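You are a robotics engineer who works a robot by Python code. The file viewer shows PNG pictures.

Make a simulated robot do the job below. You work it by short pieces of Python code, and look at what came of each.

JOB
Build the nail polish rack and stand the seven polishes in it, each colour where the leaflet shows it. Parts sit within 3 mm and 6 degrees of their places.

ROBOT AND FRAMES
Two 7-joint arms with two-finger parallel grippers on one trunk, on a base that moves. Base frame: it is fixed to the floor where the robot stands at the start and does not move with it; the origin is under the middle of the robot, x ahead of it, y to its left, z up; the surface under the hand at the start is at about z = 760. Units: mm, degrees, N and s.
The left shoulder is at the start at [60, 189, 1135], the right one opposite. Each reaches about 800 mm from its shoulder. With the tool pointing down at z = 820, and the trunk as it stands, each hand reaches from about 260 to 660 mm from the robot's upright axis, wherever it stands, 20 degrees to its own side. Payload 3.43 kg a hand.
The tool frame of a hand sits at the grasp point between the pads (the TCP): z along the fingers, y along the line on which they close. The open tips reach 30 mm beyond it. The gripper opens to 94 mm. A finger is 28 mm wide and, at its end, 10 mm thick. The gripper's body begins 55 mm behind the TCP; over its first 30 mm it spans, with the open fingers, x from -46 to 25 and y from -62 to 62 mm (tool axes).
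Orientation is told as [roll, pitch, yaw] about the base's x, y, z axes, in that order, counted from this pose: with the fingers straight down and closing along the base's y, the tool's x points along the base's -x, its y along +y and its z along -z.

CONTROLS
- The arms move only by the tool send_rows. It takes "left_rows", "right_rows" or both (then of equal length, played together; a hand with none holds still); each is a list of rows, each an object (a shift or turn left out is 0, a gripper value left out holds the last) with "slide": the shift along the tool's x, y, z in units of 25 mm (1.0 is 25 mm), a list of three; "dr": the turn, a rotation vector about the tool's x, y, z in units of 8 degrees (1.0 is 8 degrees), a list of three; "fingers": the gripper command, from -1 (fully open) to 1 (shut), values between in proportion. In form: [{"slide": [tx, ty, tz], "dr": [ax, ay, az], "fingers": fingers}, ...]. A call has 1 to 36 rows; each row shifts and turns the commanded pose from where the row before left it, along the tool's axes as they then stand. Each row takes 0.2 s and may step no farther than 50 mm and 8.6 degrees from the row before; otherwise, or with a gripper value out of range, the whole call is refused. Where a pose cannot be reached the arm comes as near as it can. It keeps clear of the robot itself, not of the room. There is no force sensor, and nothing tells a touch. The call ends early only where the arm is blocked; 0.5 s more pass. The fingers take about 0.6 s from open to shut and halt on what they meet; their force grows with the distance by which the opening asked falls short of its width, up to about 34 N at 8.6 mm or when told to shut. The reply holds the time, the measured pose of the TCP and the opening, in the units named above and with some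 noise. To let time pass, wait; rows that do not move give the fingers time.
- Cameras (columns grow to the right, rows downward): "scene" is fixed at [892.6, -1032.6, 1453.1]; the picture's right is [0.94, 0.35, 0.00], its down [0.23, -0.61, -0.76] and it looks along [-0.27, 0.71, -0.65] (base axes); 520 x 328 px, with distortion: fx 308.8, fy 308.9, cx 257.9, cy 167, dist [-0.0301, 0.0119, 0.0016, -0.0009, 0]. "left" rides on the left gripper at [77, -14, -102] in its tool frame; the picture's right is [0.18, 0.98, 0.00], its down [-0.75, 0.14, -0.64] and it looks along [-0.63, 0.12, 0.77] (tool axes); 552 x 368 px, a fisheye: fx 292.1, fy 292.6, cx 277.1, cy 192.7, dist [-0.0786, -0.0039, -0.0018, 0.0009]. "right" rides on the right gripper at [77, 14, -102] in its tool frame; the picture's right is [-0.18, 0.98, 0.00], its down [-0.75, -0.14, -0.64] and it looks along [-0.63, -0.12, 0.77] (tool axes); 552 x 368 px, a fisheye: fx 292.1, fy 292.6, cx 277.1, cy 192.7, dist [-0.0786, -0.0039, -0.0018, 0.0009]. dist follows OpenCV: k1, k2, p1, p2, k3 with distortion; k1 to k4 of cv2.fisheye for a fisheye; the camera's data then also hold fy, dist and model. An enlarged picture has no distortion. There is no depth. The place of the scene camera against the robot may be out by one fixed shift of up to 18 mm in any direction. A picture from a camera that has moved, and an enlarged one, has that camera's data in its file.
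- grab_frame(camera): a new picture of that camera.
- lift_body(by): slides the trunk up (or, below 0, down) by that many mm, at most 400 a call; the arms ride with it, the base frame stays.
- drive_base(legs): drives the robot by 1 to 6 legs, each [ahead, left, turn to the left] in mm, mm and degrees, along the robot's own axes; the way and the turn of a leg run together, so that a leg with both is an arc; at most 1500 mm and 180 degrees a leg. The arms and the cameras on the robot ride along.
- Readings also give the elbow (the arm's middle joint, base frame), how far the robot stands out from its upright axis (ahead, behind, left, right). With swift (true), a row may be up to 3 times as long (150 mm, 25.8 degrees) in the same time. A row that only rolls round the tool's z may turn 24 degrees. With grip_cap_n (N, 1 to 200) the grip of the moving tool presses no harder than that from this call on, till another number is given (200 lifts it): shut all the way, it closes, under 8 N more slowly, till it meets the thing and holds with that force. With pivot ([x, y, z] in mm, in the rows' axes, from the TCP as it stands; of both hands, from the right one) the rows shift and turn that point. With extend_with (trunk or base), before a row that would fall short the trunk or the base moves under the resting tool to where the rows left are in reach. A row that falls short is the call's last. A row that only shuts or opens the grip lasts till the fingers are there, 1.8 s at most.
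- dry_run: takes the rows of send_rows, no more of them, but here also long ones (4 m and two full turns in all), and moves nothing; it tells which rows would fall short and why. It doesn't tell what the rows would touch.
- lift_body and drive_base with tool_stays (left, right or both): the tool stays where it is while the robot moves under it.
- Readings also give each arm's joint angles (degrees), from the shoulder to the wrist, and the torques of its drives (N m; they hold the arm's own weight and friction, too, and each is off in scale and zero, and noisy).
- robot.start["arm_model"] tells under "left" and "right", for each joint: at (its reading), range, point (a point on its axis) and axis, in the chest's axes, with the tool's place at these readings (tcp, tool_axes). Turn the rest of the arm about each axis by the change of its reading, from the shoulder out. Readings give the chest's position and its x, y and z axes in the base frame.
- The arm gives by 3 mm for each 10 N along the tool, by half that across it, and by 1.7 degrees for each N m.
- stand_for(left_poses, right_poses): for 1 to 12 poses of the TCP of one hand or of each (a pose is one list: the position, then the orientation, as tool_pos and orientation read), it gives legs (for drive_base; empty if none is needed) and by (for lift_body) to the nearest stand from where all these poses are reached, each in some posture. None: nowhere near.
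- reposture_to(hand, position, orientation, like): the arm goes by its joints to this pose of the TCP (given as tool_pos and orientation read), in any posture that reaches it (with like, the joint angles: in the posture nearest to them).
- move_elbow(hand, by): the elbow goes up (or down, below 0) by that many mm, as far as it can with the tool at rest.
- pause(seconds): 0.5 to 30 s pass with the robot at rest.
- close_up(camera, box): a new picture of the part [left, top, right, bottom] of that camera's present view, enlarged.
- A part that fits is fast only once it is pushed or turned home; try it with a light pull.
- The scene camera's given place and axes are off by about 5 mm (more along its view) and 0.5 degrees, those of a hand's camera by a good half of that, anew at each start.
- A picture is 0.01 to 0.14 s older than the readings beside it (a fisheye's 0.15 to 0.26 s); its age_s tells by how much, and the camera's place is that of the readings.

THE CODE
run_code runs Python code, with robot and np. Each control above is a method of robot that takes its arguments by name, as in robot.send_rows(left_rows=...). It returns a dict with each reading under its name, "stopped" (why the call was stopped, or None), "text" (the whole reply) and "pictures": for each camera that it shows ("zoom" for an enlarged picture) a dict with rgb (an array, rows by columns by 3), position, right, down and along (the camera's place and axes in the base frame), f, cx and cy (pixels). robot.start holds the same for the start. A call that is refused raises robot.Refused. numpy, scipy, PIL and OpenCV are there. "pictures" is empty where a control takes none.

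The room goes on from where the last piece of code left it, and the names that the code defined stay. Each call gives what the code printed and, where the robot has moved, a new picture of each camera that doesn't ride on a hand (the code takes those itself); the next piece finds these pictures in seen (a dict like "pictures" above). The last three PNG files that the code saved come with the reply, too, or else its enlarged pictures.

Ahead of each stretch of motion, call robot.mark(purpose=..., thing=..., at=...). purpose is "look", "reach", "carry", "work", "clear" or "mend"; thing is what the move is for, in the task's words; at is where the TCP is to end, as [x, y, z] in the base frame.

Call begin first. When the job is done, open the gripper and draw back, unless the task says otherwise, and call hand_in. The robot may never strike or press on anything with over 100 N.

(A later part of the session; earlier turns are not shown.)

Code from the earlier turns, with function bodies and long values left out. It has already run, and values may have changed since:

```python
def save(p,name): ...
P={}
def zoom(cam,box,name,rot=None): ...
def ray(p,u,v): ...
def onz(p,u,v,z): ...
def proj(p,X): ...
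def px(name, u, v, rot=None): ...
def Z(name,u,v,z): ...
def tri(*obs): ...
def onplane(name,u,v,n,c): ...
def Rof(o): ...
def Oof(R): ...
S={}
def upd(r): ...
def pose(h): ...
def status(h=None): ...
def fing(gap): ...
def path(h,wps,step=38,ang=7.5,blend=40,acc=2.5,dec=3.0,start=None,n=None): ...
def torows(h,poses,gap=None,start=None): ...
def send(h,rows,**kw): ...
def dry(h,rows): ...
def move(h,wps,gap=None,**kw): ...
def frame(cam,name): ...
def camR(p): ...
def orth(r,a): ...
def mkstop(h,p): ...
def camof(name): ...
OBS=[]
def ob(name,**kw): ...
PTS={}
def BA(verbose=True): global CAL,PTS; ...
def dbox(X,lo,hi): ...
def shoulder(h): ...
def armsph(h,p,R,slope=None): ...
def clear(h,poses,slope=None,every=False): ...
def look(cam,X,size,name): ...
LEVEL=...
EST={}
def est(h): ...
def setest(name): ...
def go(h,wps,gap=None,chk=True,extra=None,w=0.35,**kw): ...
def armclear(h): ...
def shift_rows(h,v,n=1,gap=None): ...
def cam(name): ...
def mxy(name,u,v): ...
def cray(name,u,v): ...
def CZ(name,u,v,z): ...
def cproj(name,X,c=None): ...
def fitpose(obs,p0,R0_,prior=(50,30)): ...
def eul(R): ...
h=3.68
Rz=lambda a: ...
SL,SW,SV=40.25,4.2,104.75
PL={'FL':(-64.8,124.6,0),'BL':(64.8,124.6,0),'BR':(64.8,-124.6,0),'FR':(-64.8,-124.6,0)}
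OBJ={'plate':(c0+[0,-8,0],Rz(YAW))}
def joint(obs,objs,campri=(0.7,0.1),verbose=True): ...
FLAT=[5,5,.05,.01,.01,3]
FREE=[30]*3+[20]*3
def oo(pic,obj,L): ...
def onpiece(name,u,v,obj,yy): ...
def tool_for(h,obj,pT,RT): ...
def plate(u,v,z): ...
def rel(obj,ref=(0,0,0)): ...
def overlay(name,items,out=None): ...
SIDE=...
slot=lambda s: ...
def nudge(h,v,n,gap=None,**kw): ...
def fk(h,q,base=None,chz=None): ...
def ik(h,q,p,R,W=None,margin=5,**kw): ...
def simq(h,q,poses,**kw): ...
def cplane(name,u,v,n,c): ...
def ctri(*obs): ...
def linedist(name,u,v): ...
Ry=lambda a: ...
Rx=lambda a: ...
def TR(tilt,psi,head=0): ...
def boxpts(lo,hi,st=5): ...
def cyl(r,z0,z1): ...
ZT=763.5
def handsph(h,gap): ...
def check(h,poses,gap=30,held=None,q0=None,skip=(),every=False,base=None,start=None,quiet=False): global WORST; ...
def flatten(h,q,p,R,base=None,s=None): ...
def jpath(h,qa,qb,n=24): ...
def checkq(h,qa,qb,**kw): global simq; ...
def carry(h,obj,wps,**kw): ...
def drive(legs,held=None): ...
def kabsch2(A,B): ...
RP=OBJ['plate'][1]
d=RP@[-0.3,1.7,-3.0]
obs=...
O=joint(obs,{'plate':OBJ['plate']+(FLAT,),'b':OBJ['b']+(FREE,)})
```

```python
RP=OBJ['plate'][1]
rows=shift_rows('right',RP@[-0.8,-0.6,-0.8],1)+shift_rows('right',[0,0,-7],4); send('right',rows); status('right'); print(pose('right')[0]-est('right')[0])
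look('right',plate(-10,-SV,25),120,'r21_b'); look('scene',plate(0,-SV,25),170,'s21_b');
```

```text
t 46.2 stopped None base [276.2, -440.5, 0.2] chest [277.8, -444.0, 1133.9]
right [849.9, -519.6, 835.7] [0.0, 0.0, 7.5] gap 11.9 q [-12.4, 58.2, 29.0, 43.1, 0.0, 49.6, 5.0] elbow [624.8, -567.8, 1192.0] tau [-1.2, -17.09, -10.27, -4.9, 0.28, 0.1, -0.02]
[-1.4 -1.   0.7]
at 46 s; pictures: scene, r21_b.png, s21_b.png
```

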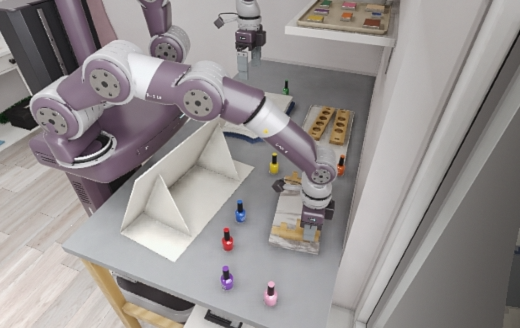

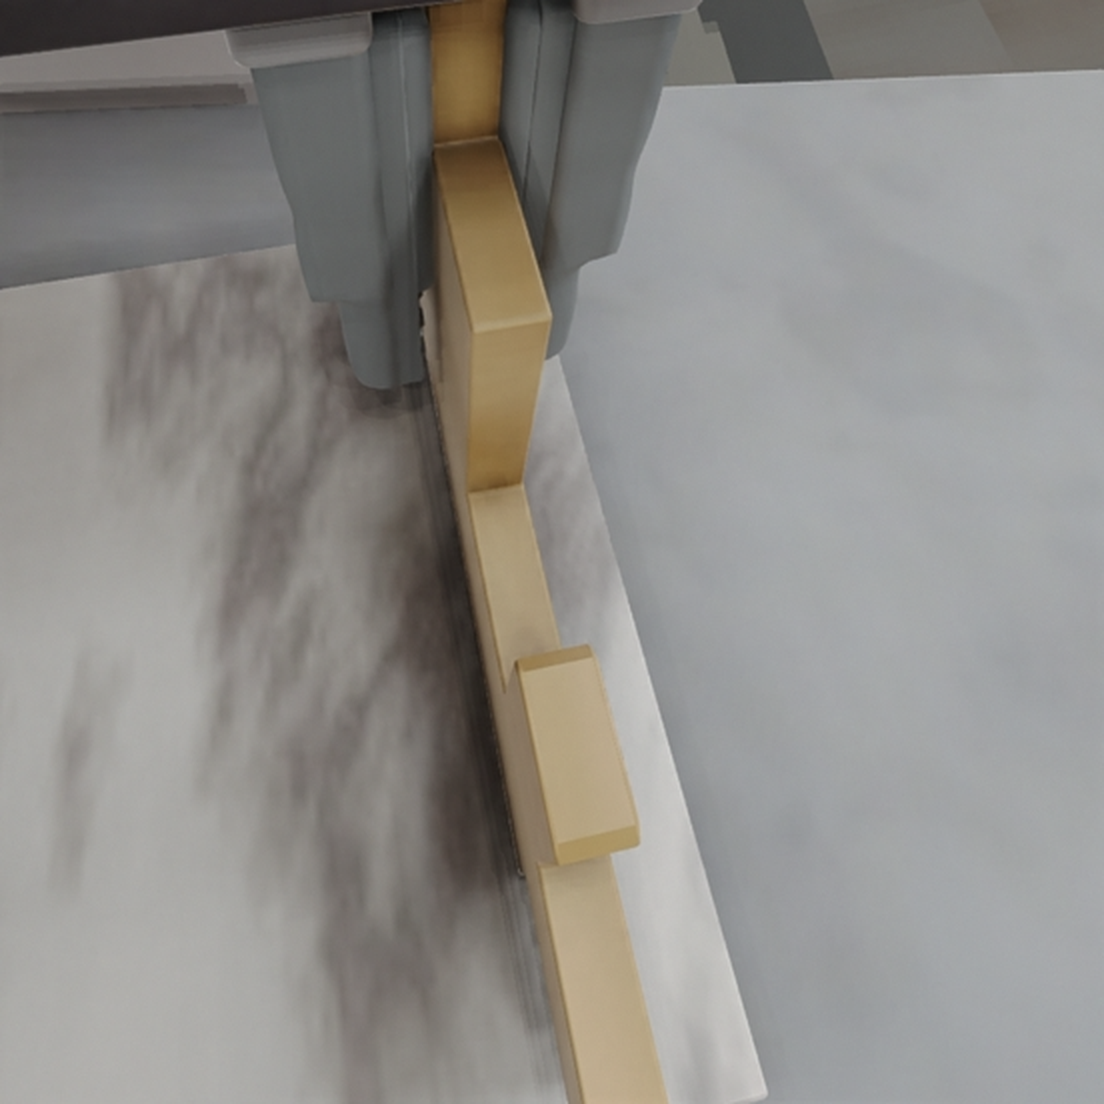

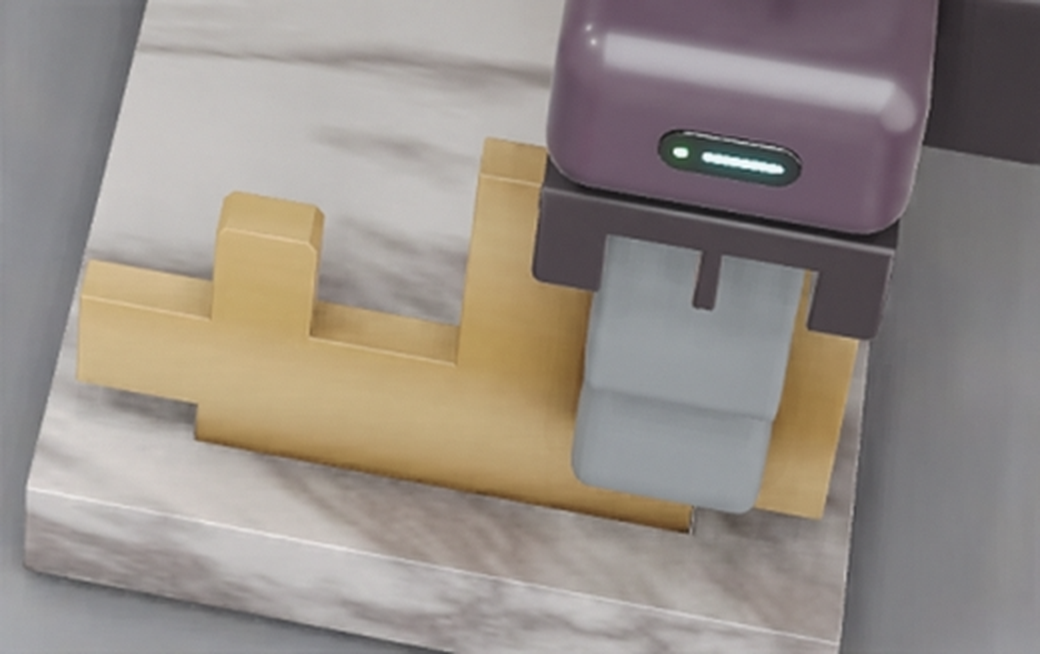

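```python
robot.mark(purpose='work',thing='second side piece (press home)',at=(est('right')[0]-[0,0,9]).tolist())
nudge('right',[0,0,-15],5)
look('scene',plate(0,-SV,25),170,'s22_b');
```

```text
reading - aim [-0.81  0.53  6.26] [-0.28 -0.   -0.08]
t 47.3 stopped None base [276.2, -440.6, 0.2] chest [276.1, -442.9, 1134.7]
right [850.5, -518.1, 826.3] [-0.1, 0.0, 7.5] gap 11.9 q [-12.4, 60.4, 28.3, 41.8, -0.1, 49.5, 5.0] elbow [625.1, -565.6, 1183.5] tau [-1.84, -10.44, -6.19, -3.02, 0.61, -0.69, -0.05]
at 47 s; pictures: scene, s22_b.png
```

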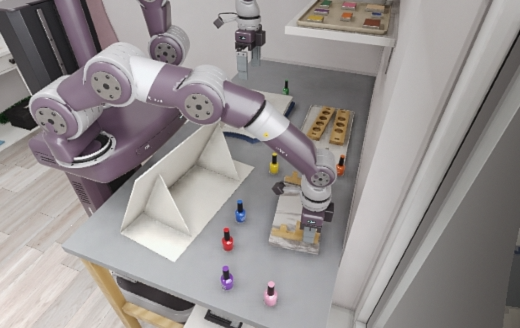

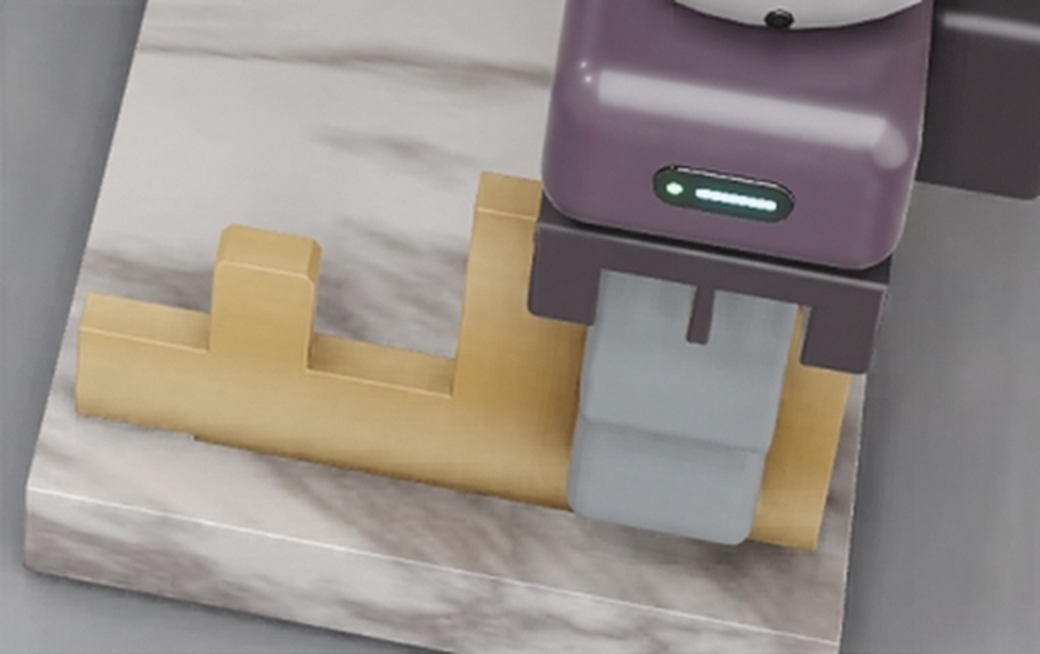

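```python
OBJ['b']=(plate(0,-SV,0),OBJ['plate'][1]); OBJ['a']=(plate(0,SV,0),OBJ['plate'][1]); U=OBJ['plate'][1][:,0]; V=OBJ['plate'][1][:,1]
robot.mark(purpose='clear',thing='second side piece',at=[700,-625,915])
send('right',shift_rows('right',[0,0,6],2)+[{'fingers':fing(36)},{'fingers':fing(36)}]); status('right')
p,R=est('right')
wps=[(p-35*U+[0,0,45],TR(4,7.5)),(p-80*U+[0,0,80],TR(12,10)),([700,-625,915],TR(20,20))]
check('right',path('right',wps,start=est('right'),blend=30,step=32),gap=36)
go('right',wps,blend=30,step=32)
look('scene',plate(0,0,30),330,'s23'); frame('right','right23');
```

```text
t 48.6 stopped None base [276.2, -440.5, 0.2] chest [277.6, -443.0, 1134.3]
right [849.2, -517.5, 827.8] [-0.1, 0.1, 7.5] gap 35.5 q [-12.5, 59.8, 28.6, 42.3, -0.1, 49.3, 5.2] elbow [626.5, -569.6, 1183.8] tau [0.37, -16.19, -10.17, -5.02, 0.04, -0.02, -0.05]
rows 10 max err 0.2 end q [ -0.   3.  56.  99.  -8.   2. -12.] slope 68 | near: {'b': (11, 0), 'plate': (16, 0)}
reading - aim [-1.5  0.6  2.5] [-0.29 -0.06 -0.07] rows 10
t 51.8 stopped None base [276.2, -440.5, 0.2] chest [276.9, -443.0, 1133.3]
right [698.5, -624.4, 917.5] [-7.4, -18.7, 21.2] gap 35.5 q [-1.5, -0.8, 60.1, 97.5, -15.4, 3.3, -3.2] elbow [489.4, -627.6, 1345.4] tau [0.25, -7.83, -8.49, -3.74, -0.06, -0.46, -0.03]
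forearm slope 66.8
at 52 s; pictures: scene, s23.png, right23.png
```

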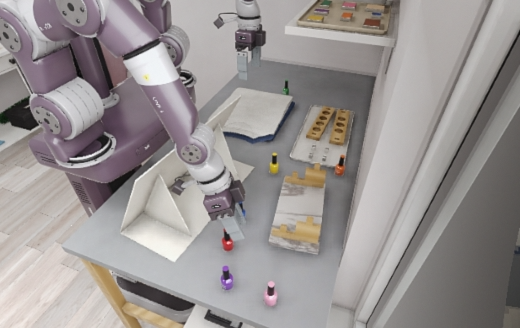

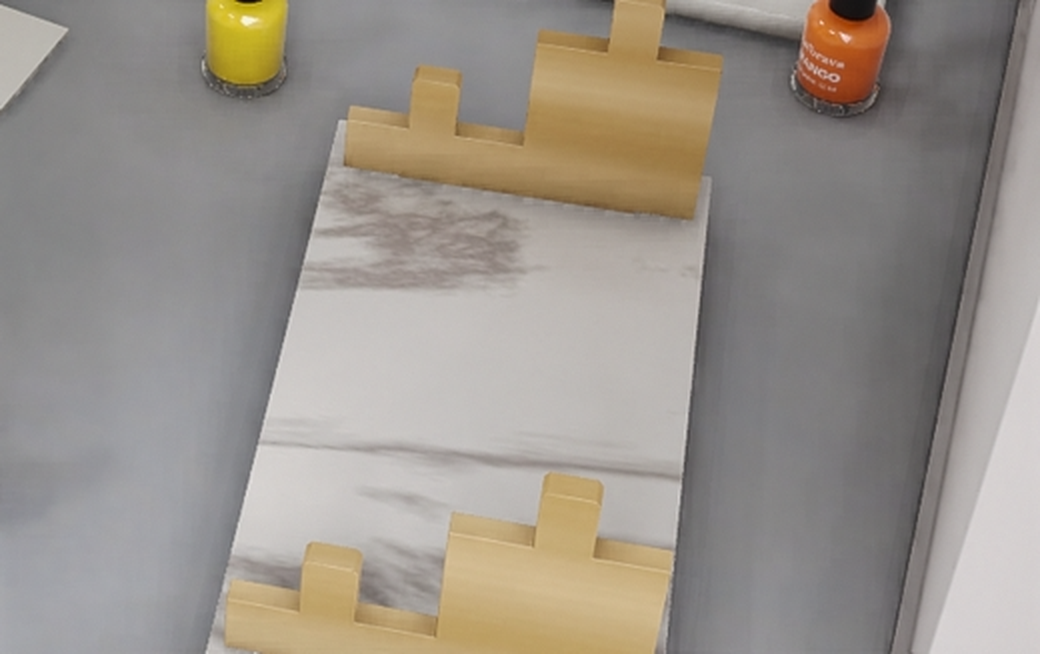

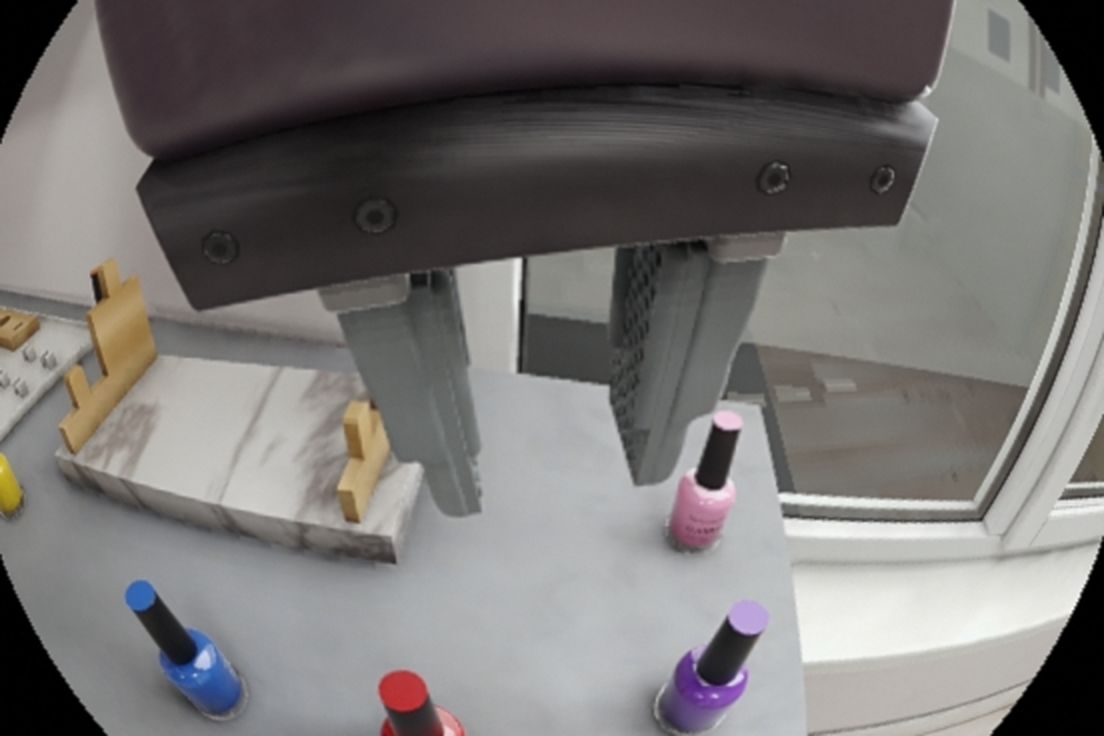

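```python
look('right',plate(-20,0,30),300,'r23_rack'); look('right',[740,-660,800],260,'r23_pol'); look('scene',plate(0,-SV,35),190,'s23_b');
```

```text
at 52 s; pictures: r23_rack.png, r23_pol.png, s23_b.png
```

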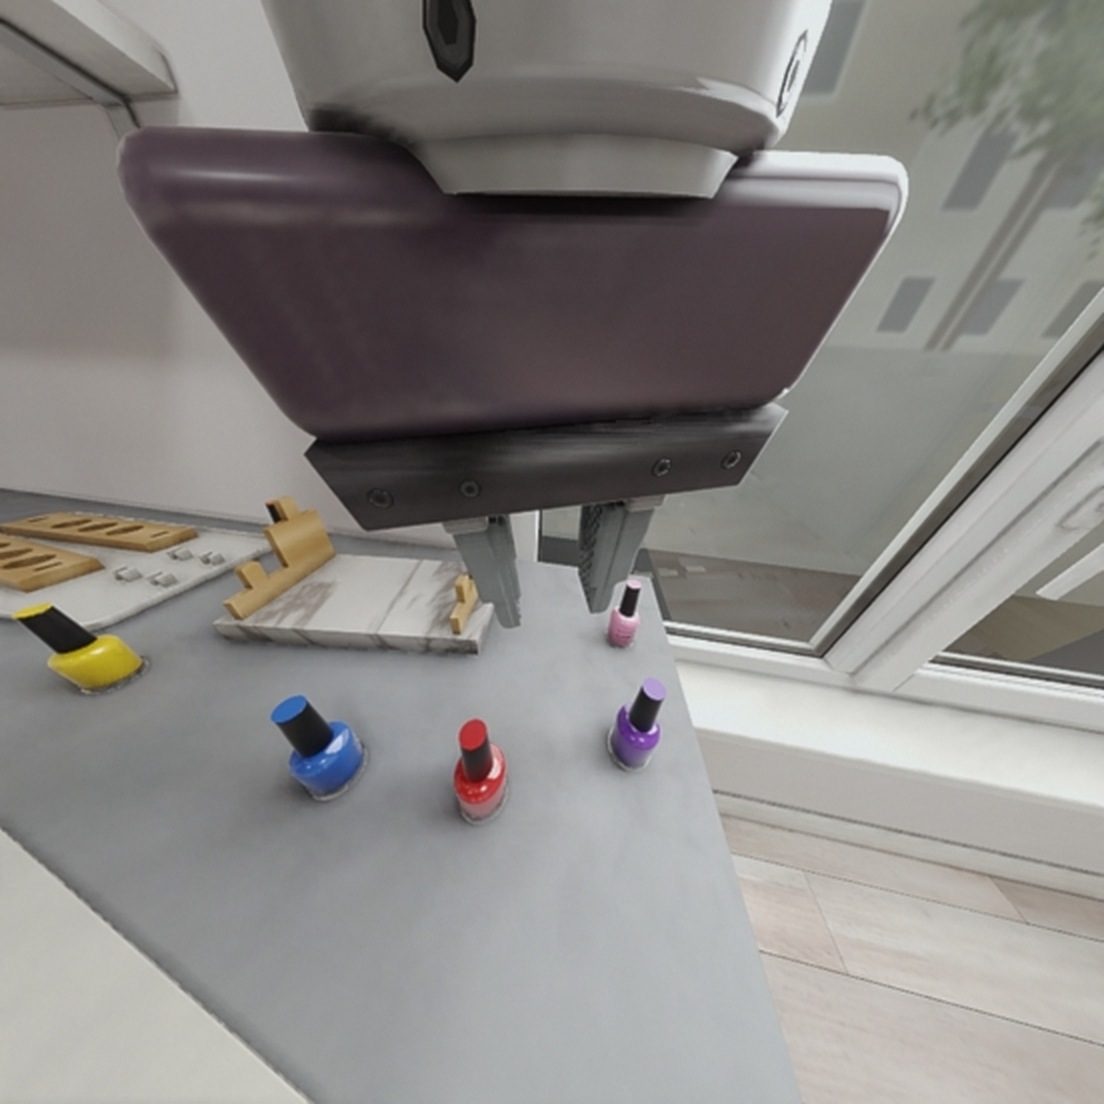

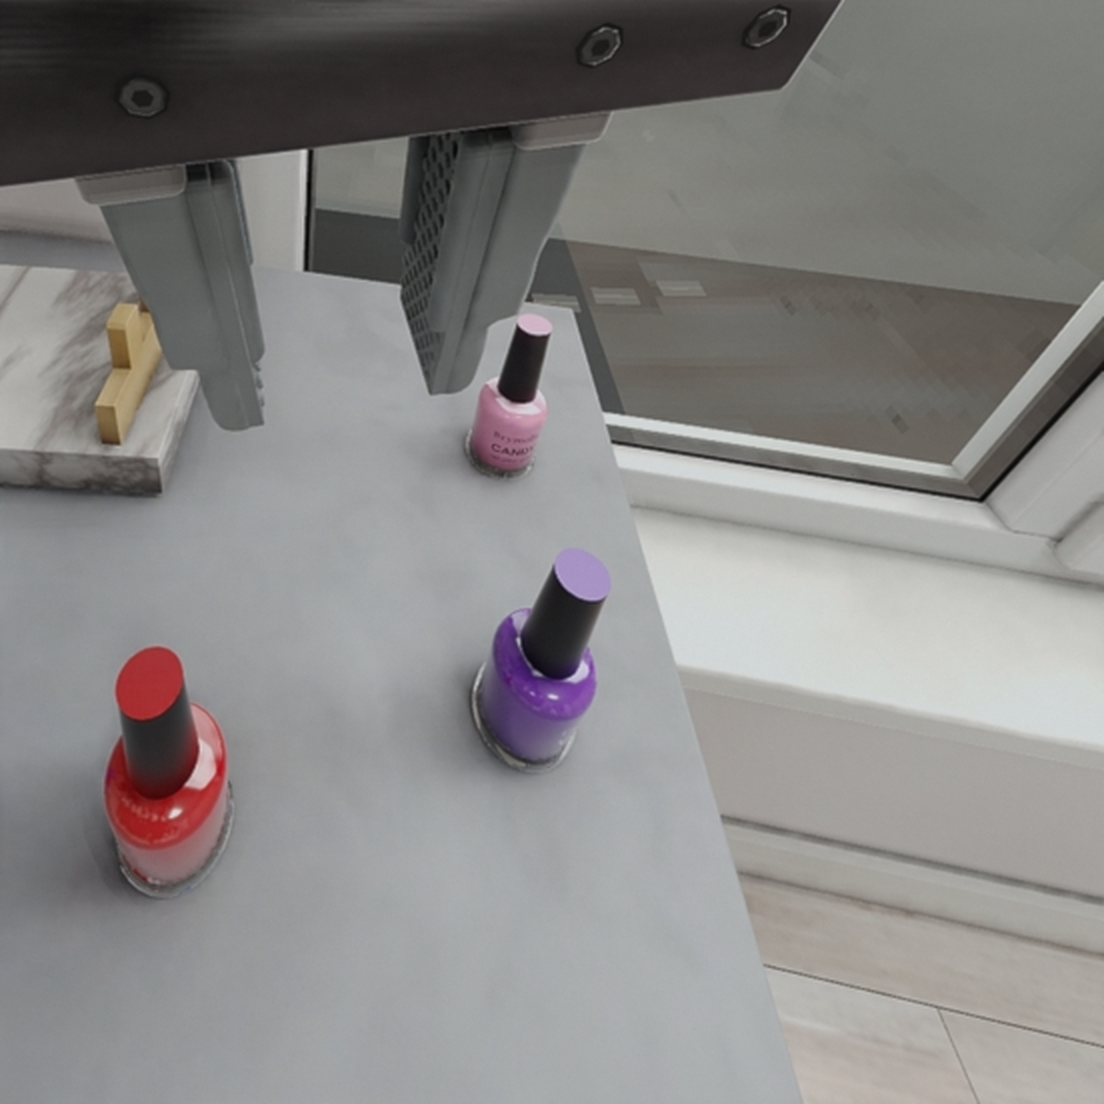

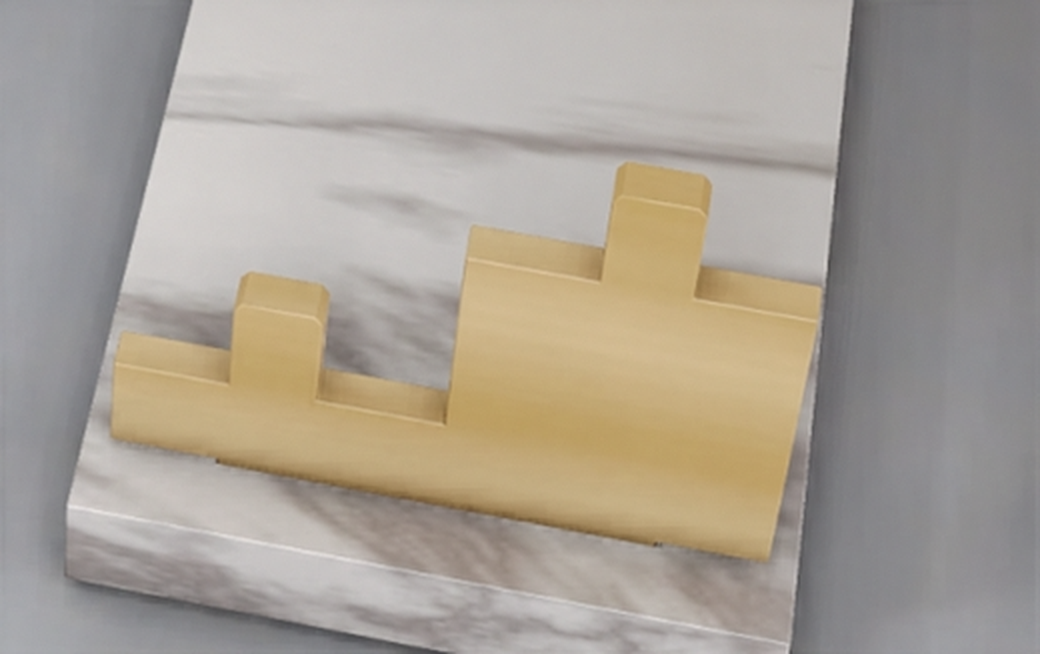

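```python
ob('r23_pol',pink=(534,325),purple=(582,575),red=(150,683),FR2=(160,458),fAn=(264,424),fBn=(431,394),fBf=(400,292)); ob('s_pol',pink=(630,490)); ob('s23_b',FR2=(69,506),BR2=(790,646))
ob('s17',q4FR=(441,286),q4BR=(556,309),q3FR=(642,333),q3BR=(765,355),q4nFL=(492,269),q4nBL=(530,275),q4nBR=(526,289),q4nFR=(487,282))
LEVEL[1]+=['pink']; BA()
def shelfpose(s):
    M={'nFL':(-8.45,-100.5,0),'nBL':(8.45,-100.5,0),'nBR':(8.45,-109.3,0),'nFR':(-8.45,-109.3,0),'fFL':(-8.45,109.3,0),'fBL':(8.45,109.3,0),'fBR':(8.45,100.5,0),'fFR':(-8.45,100.5,0),'FL':(-25.9,121.4,0),'BL':(25.9,121.4,0),'BR':(25.9,-121.4,0),'FR':(-25.9,-121.4,0)}
    return kabsch2(list(M.values()),[PTS[s+k] for k in M])
OBJ['sh4']=shelfpose('q4'); OBJ['sh3']=shelfpose('q3'); print(OBJ['sh4'][0],eul(OBJ['sh4'][1]),OBJ['sh3'][0],eul(OBJ['sh3'][1]))
for k in ['yellow','orange','blue','red','purple','pink']: OBJ[k]=(np.r_[PTS[k][:2],ZT],np.eye(3)); print(k,PTS[k])
setest('l18_b'); setest('r23_pol')
c4,R4=OBJ['sh4']; y4=eul(R4)[2]; G4=c4+[0,0,17.5]
wps=[([610,-70,950],TR(0,-40)),([690,50,850],TR(0,y4-85)),(G4+[-22,0,28],TR(0,y4-90))]
ps=path('left',wps,start=est('left'),blend=60); q=check('left',ps,gap=80,every=True)
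ps2=path('left',[(G4+[-6,0,19],TR(0,y4-90)),(G4+[-2,0,8],TR(0,y4-90)),(G4,TR(0,y4-90))],start=ps[-1],step=10); check('left',ps2,gap=68,q0=q,every=True);
```

```text
errors scene/right/left
 [[ 6.9  12.45 -5.95  0.2   0.06 -0.02]
 [-4.93 -0.87  4.    0.05  0.11  0.05]
 [ 0.94  0.69 -3.02 -0.12  0.05  0.13]] 
sd
 [[1.64 1.07 1.67 0.07 0.09 0.07]
 [0.32 0.24 0.75 0.08 0.07 0.07]
 [0.48 0.48 0.98 0.09 0.09 0.08]] finger [-0.35  1.16  0.02]
rms 0.45 [('s_tray', 'sh3BL', array([0.3, 2.5]))]
[763.8  83.6 779.8] [ 0.   0.  -4.4] [840.5  81.4 779.8] [0. 0. 2.]
yellow [ 674.6 -265.   835.5]
orange [ 882.  -197.9  835.5]
blue [ 650.8 -496.3  835.6]
red [ 657.2 -595.4  835.6]
purple [ 700.5 -693.   835.5]
pink [ 807.3 -693.3  835.6]
0 [ 557.7 -168.6 1079.7] q [ 20.  -4.   5. 135.  -0.  45. -21.] err 0.1 slope 45 {}
1 [ 563.6 -157.4 1065. ] q [ 22.  -2.   6. 134.  -0.  42. -28.] err 0.0 slope 49 {}
2 [ 573.5 -138.8 1040.5] q [ 25.   3.   8. 132.  -0.  37. -38.] err 0.0 slope 54 {}
3 [ 583.4 -120.2 1016. ] q [ 27.   9.  10. 129.  -0.  32. -48.] err 0.0 slope 58 {}
4 [ 593.3 -101.6  991.5] q [ 30.  14.  12. 126.  -0.  29. -57.] err 0.3 slope 61 {}
5 [604.  -82.4 968.2] q [ 32.  20.  13. 122.  -0.  26. -67.] err 0.2 slope 64 {}
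6 [615.2 -63.5 947.7] q [ 34.  25.  13. 117.  -0.  25. -76.] err 0.2 slope 65 {}
7 [625.8 -46.6 931.3] q [ 35.  29.  13. 113.  -0.  25. -84.] err 0.1 slope 65 {}
8 [637.2 -29.1 915.9] q [ 36.  34.  13. 108.  -0.  25. -93.] err 0.1 slope 65 {'wallshelf': 27}
9 [649.1 -11.4 901.2] q [  37.   39.   12.  103.   -0.   26. -101.] err 0.1 slope 64 {'wallshelf': 22}
10 [660.9   6.3 886.4] q [  38.   44.   11.   98.   -0.   28. -110.] err 0.1 slope 62 {'wallshelf': 18}
11 [672.3  22.7 872.8] q [  39.   48.   10.   92.   -0.   30. -118.] err 0.1 slope 60 {'wallshelf': 16}
12 [682.6  35.9 861.9] q [  39.   52.    9.   88.   -0.   31. -125.] err 0.0 slope 59 {'wallshelf': 14, 'clothes': 26}
13 [700.1  54.4 847.1] q [  40.   58.    7.   80.   -0.   35. -130.] err 0.1 slope 55 {'wallshelf': 12, 'clothes': 17}
14 [722.6  71.2 834.4] q [  39.   65.    4.   71.   -0.   40. -132.] err 0.2 slope 50 {'wallshelf': 10, 'sh4': 24}
15 [737.   80.5 827.6] q [  39.   70.    2.   65.   -0.   43. -133.] err 0.0 slope 47 {'wallshelf': 13, 'sh4': 17}
16 [741.8  83.6 825.3] q [  39.   72.    1.   63.   -0.   44. -134.] err 0.1 slope 46 {'wallshelf': 13, 'sh4': 15, 'sh3': 28}
rows 17 max err 0.3 end q [  39.   72.    1.   63.   -0.   44. -134.] slope 46 | near: {'wallshelf': (10, 14), 'sh4': (15, 16), 'sh3': (28, 16), 'clothes': (17, 13)}
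0 [743.3  83.6 824.4] q [  39.   72.    1.   62.   -0.   45. -134.] err 0.0 slope 45 {'wallshelf': 13, 'sh4': 14}
1 [747.9  83.6 821.9] q [  39.   73.    0.   61.   -0.   46. -133.] err 0.1 slope 44 {'wallshelf': 14, 'sh4': 11, 'sh3': 25}
2 [755.2  83.6 817. ] q [  38.   76.   -0.   58.   -0.   47. -133.] err 0.2 slope 43 {'wallshelf': 17, 'sh4': 7, 'sh3': 17}
3 [760.1  83.6 809.9] q [  38.   78.   -1.   56.   -0.   48. -132.] err 0.2 slope 42 {'wallshelf': 20, 'sh4': 4, 'sh3': 9}
4 [762.3  83.6 803. ] q [  38.   80.   -1.   54.   -0.   48. -132.] err 0.1 slope 42 {'wallshelf': 25, 'sh4': 5, 'sh3': 6}
5 [763.4  83.6 798.7] q [  38.   81.   -2.   53.   -0.   48. -132.] err 0.0 slope 42 {'wallshelf': 28, 'sh4': 6, 'sh3': 4}
6 [763.8  83.6 797.3] q [  38.   81.   -2.   53.   -0.   48. -132.] err 0.0 slope 42 {'wallshelf': 29, 'sh4': 6, 'sh3': 4}
rows 7 max err 0.2 end q [  38.   81.   -2.   53.   -0.   48. -132.] slope 42 | near: {'wallshelf': (13, 0), 'sh4': (4, 3), 'sh3': (4, 5)}
at 52 s; pictures: none, as the robot has not moved
```

```python
RG=TR(0,y4-90)
fin=[(G4+[-6,0,19],RG),(G4+[-2,0,8],RG),(G4,RG)]
for pre in [(G4+[-22,0,26],RG),(G4+[-45,-20,30],RG),(G4+[-70,-50,40],RG)]:
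    q,e=ik('left',[39,40,55,35,0,50,-134],*pre,margin=0); qf=flatten('left',q,*pre,s=39); print('\n',pre[0],qf.round(0),e)
    checkq('left',S['left_joint angles'],qf,gap=80)
    check('left',path('left',fin,start=pre,step=14),gap=68,q0=qf)
for t1,t2,t3 in [(15,20,8),(20,28,12),(10,12,6)]:
    wps=[([625,-60,940],TR(t1,-40,25)),([705,50,835],TR(t2,y4-85,25)),(G4+[-22,0,26],TR(t3,y4-90,25))]
    ps=path('left',wps,start=est('left'),blend=60); print('\ntilts',t1,t2,t3); q=check('left',ps,gap=80)
    check('left',path('left',fin,start=ps[-1],step=10),gap=68,q0=q)
```

```text
[741.8  83.6 823.3] [  39.   59.   41.   25.   -0.   55. -134.] 0.021081569367573428
rows 24 max err 0.0 end q [  39.   59.   41.   25.   -0.   55. -134.] slope 35 | near: {'wallshelf': (-42, 8), 'sh4': (13, 23), 'sh3': (26, 23)}
rows 6 max err 0.2 end q [  38.   72.   26.   27.   -0.   55. -132.] slope 35 | near: {'wallshelf': (43, 1), 'sh4': (4, 3), 'sh3': (4, 5)}

 [718.8  63.6 827.3] [  39.   47.   55.   26.   -0.   51. -134.] 0.08324932837825788
rows 24 max err 0.0 end q [  39.   47.   55.   26.   -0.   51. -134.] slope 39 | near: {'wallshelf': (-42, 9), 'sh4': (17, 23), 'clothes': (26, 23)}
rows 8 max err 0.2 end q [  38.   74.   16.   39.   -0.   51. -132.] slope 39 | near: {'wallshelf': (32, 4), 'sh4': (4, 5), 'sh3': (4, 7), 'clothes': (33, 0)}

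 [693.8  33.6 837.3] [  38.   33.   76.   20.   -0.   51. -133.] 0.02191158256109841
rows 24 max err 0.0 end q [  38.   33.   76.   20.   -0.   51. -133.] slope 39 | near: {'wallshelf': (-42, 10), 'sh4': (27, 23), 'clothes': (5, 23)}
rows 10 max err 0.2 end q [  38.   74.   16.   38.   -0.   51. -132.] slope 39 | near: {'wallshelf': (33, 6), 'sh4': (4, 7), 'sh3': (4, 9), 'clothes': (11, 0)}

tilts 15 20 8
rows 17 max err 0.3 end q [  40.   55.   32.   51.    3.   35. -137.] slope 47 | near: {'wallshelf': (30, 16), 'sh4': (18, 16), 'sh3': (28, 16), 'clothes': (14, 12)}
rows 7 max err 0.2 end q [  38.   76.   10.   44.   -0.   50. -132.] slope 40 | near: {'wallshelf': (28, 3), 'sh4': (4, 3), 'sh3': (4, 5)}

tilts 20 28 12
rows 18 max err 0.3 end q [  40.   47.   51.   37.    6.   34. -139.] slope 45 | near: {'sh4': (20, 17), 'sh3': (30, 17), 'clothes': (14, 12)}
rows 7 max err 0.2 end q [  38.   77.    8.   45.   -0.   50. -132.] slope 40 | near: {'wallshelf': (25, 3), 'sh4': (4, 3), 'sh3': (4, 5)}

tilts 10 12 6
rows 17 max err 0.3 end q [  40.   65.    9.   66.    3.   34. -136.] slope 50 | near: {'wallshelf': (17, 15), 'sh4': (16, 16), 'sh3': (28, 16), 'clothes': (13, 12)}
rows 7 max err 0.3 end q [  38.   79.    2.   50.   -0.   49. -132.] slope 41 | near: {'wallshelf': (16, 1), 'sh4': (4, 3), 'sh3': (4, 5)}
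at 52 s; pictures: none, as the robot has not moved
```

```python
wps=[([625,-60,945],TR(17,-40,25)),([708,48,846],TR(23,y4-85,25)),(G4+[-22,0,27],TR(9,y4-90,25))]
check('left',path('left',wps,start=est('left'),blend=60),gap=76)
robot.mark(purpose='reach',thing='lower shelf',at=G4.tolist())
go('left',wps,gap=72,blend=60)
check('left',path('left',fin,start=est('left'),step=10),gap=68)
look('left',c4+[0,50,0],170,'l24_a'); look('scene',c4+[10,0,20],300,'s24'); frame('left','left24');
```

```text
rows 18 max err 0.3 end q [  40.   52.   39.   46.    4.   35. -138.] slope 46 | near: {'wallshelf': (36, 17), 'sh4': (19, 17), 'sh3': (31, 17), 'clothes': (24, 12)}
reading - aim [-2.27  0.76  2.21] [-0.1   0.07  0.07] rows 18
t 56.5 stopped None base [276.2, -440.5, 0.2] chest [278.4, -442.2, 1136.2]
left [739.5, 84.4, 826.5] [7.8, 4.3, -94.0] gap 72.0 q [40.8, 51.6, 38.6, 45.8, 4.3, 35.4, -138.5] elbow [550.1, -70.2, 1198.1] tau [1.27, -21.19, -9.46, -4.67, -0.01, -0.18, 0.26]
forearm slope 46.0
rows 7 max err 0.1 end q [  38.   76.   10.   44.   -0.   50. -132.] slope 40 | near: {'wallshelf': (26, 3), 'sh4': (4, 3), 'sh3': (4, 5)}
at 56 s; pictures: scene, l24_a.png, s24.png, left24.png
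```

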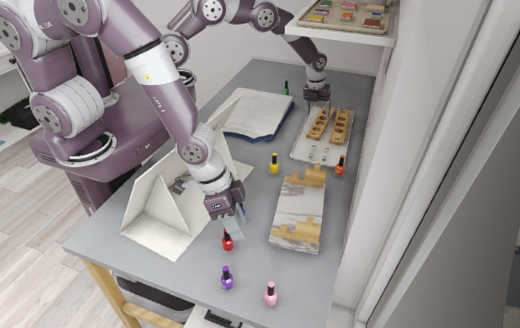

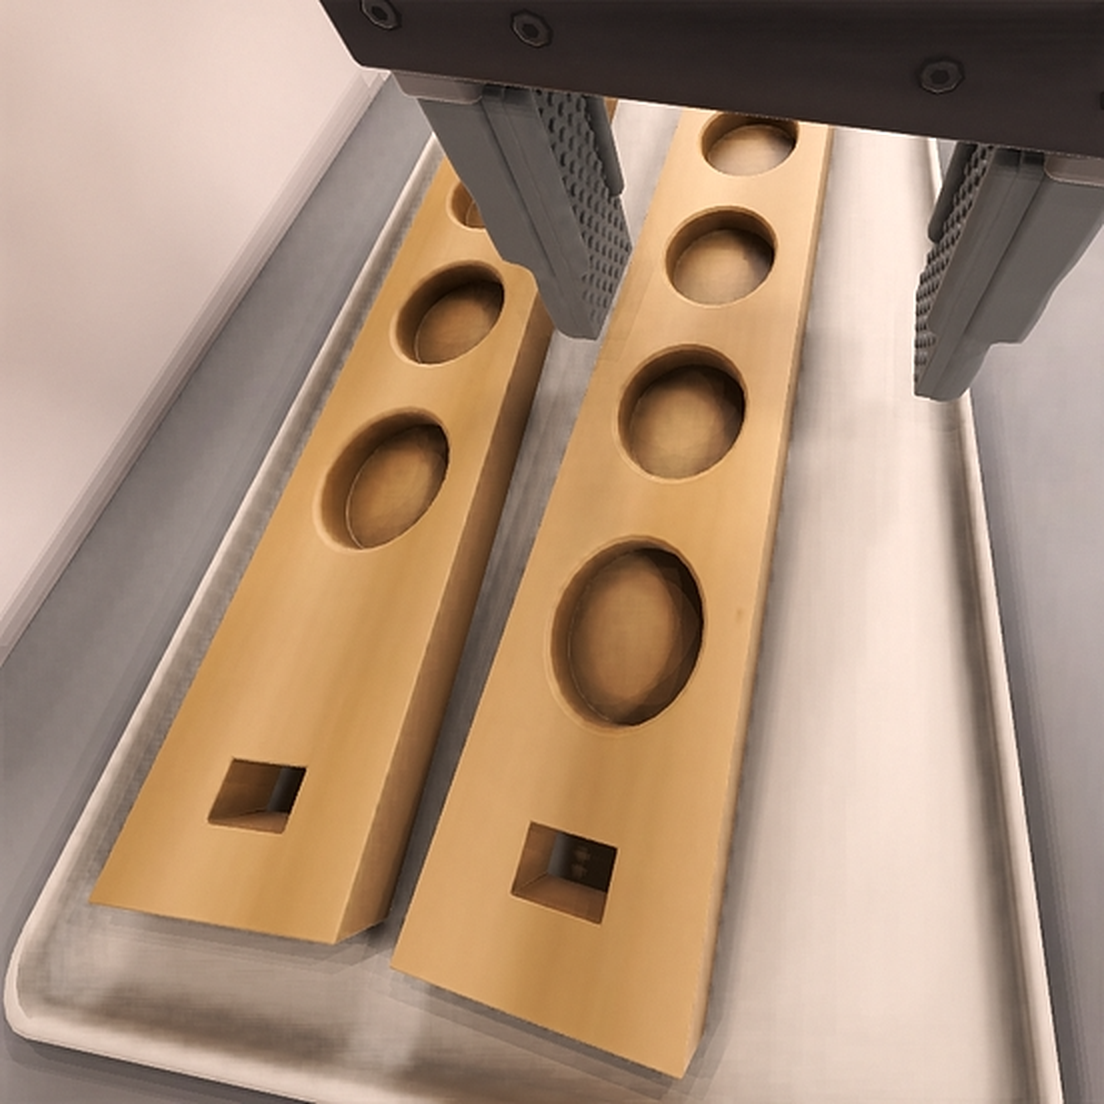

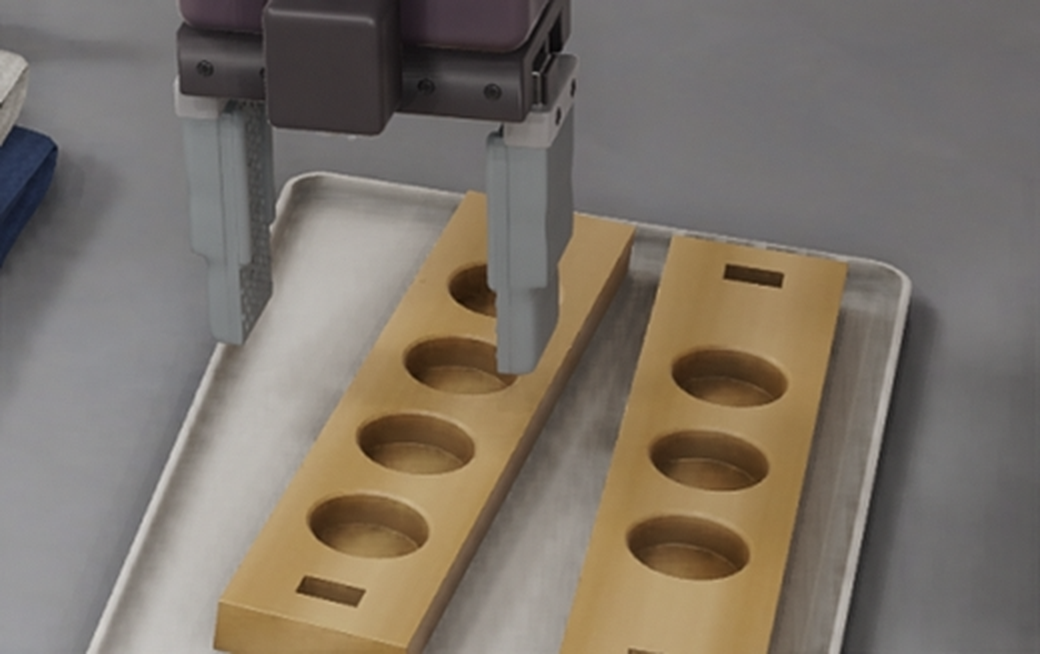

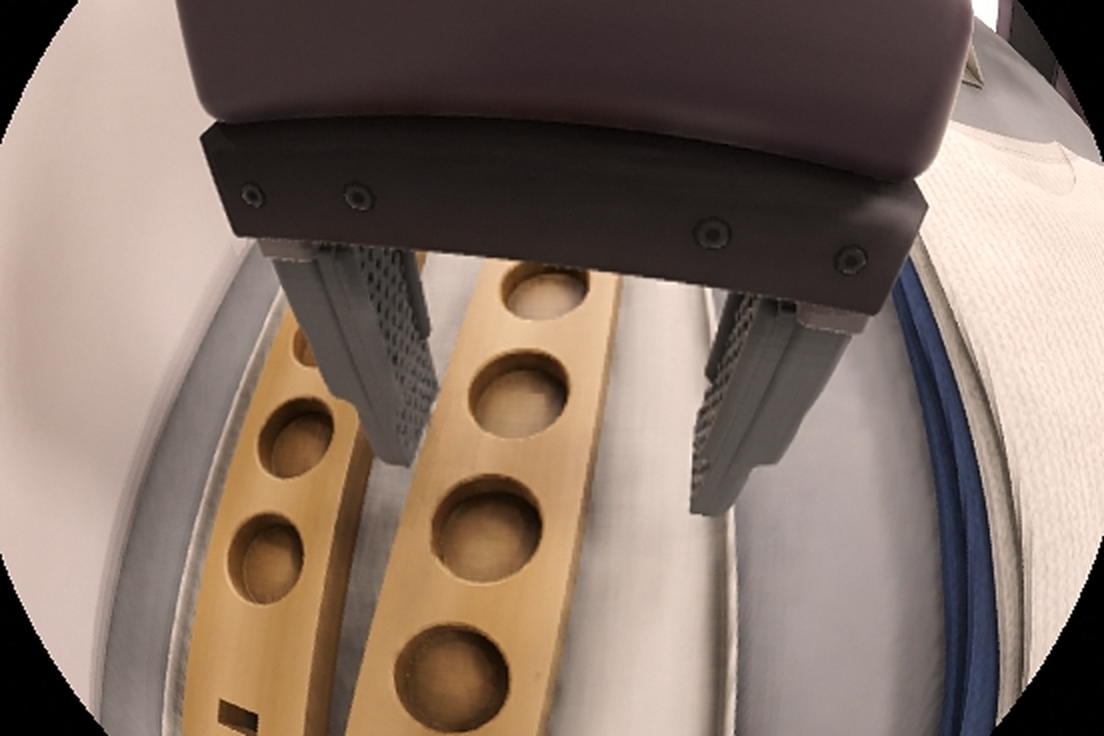

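```python
ob('l24_a',q4BL=(392,966),q4FL=(683,1078),q4fBL=(511,894),q4fFL=(602,924),q4fFR=(617,848),q4fBR=(530,821),q3BL=(91,900),q3FL=(335,945),q3fBL=(208,822),q3fFL=(283,833),q3fFR=(306,768),q3fBR=(234,758),fAn=(598,339),fAf=(633,247),fBn=(914,395),q3FLbot=(388,922))
ob('s24',fAf=(497,370),fBf=(243,343),q4FR=(220,601)); P['s24']['fstop']=mkstop('left',P['l24_a'])
OBS[:]=[o for o in OBS if o[1]!='q3FLbot']
BA(); OBJ['sh4']=shelfpose('q4'); OBJ['sh3']=shelfpose('q3'); print(OBJ['sh4'][0],eul(OBJ['sh4'][1]),OBJ['sh3'][0],eul(OBJ['sh3'][1]))
setest('l24_a'); print(EST['left'][0],Oof(EST['left'][1]))
def circ(name,pts,obj,z=0):
    p,R=OBJ[obj]; X=np.array([R.T@(CZ(name,*q,p[2]+z)-p) for q in pts])[:,:2]
    s=np.linalg.lstsq(np.c_[2*X,np.ones(len(X))],(X**2).sum(1),rcond=None)[0]; return s[:2].round(2),np.sqrt(s[2]+s[:2]@s[:2]).round(2)
print(circ('l24_a',[(552,635),(705,620),(640,537),(622,727)],'sh4'),circ('l24_a',[(618,420),(746,403),(692,345),(672,479)],'sh4'),circ('l24_a',[(666,262),(776,255),(730,207),(712,304)],'sh4'))
print(circ('l24_a',[(320,505),(449,450),(415,408),(358,548)],'sh3'),circ('l24_a',[(396,330),(505,290),(475,261),(428,363)],'sh3'))
for z in [-8,-10,-12]: print(z,circ('l24_a',[(567,640),(615,552),(585,705),(694,650)],'sh4',z),circ('l24_a',[(346,510),(400,437),(362,545)],'sh3',z))
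print('shelf3 bottom',cplane('l24_a',388,922,OBJ['sh3'][1][:,0],OBJ['sh3'][1][:,0]@PTS['q3FL']))
```

```text
errors scene/right/left
 [[ 7.09 12.96 -5.83  0.18  0.05 -0.01]
 [-5.04 -0.88  4.12  0.04  0.11  0.05]
 [ 0.69  1.12 -2.14 -0.16 -0.01  0.11]] 
sd
 [[1.57 1.03 1.65 0.07 0.08 0.07]
 [0.31 0.23 0.73 0.08 0.07 0.06]
 [0.43 0.39 0.87 0.09 0.08 0.08]] finger [-0.38  1.05 -0.11]
rms 0.46 [('s_tray', 'sh3BL', array([0.3, 2.4]))]
[763.7  83.3 779.9] [ 0.   0.  -4.3] [840.5  80.9 779.9] [0.  0.  1.9]
[740.2  84.8 825.7] [  7.7   4.2 -94. ]
(array([-0.4, 68. ]), np.float64(16.51)) (array([-0.4, 21.6]), np.float64(16.7)) (array([ -0.6, -24.8]), np.float64(16.65))
(array([ 0.2, 44.7]), np.float64(16.67)) (array([-0. , -1.8]), np.float64(16.72))
-8 (array([ 1.4, 68. ]), np.float64(15.32)) (array([ 0.5, 46.3]), np.float64(14.28))
-10 (array([ 2.1, 68. ]), np.float64(15.51)) (array([ 1.9, 45.9]), np.float64(14.46))
-12 (array([ 2.7, 68. ]), np.float64(15.7)) (array([ 3.4, 45.5]), np.float64(14.64))
shelf3 bottom [810.5 202.3 764.1]
at 56 s; pictures: none, as the robot has not moved
```

```python
c4,R4=OBJ['sh4']; y4=eul(R4)[2]; G4=c4+[0,0,17.3]; RG=TR(0,y4-90)
fin=[(G4+[-3,0,20],RG),(G4+[0,0,8],RG),(G4,RG)]
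check('left',path('left',fin,start=est('left'),step=10),gap=66)
go('left',fin,gap=66,step=10)
look('left',c4+[0,50,0],170,'l25_a'); look('scene',c4+[10,0,10],200,'s25');
```

```text
rows 7 max err 0.2 end q [  38.   76.    9.   45.   -0.   50. -132.] slope 40 | near: {'wallshelf': (25, 3), 'sh4': (5, 4), 'sh3': (5, 4)}
reading - aim [ 0.56 -2.26 -0.93] [0.41 0.07 0.04] rows 7
t 58.1 stopped None base [276.2, -440.5, 0.2] chest [278.2, -442.9, 1137.4]
left [764.3, 81.0, 796.3] [-0.1, 0.4, -94.3] gap 65.9 q [38.0, 73.0, 18.3, 37.5, -0.4, 50.7, -132.2] elbow [577.7, -63.6, 1146.6] tau [1.39, -24.24, -9.1, -4.49, -0.04, -0.13, 0.25]
forearm slope 38.8
at 58 s; pictures: scene, l25_a.png, s25.png
```

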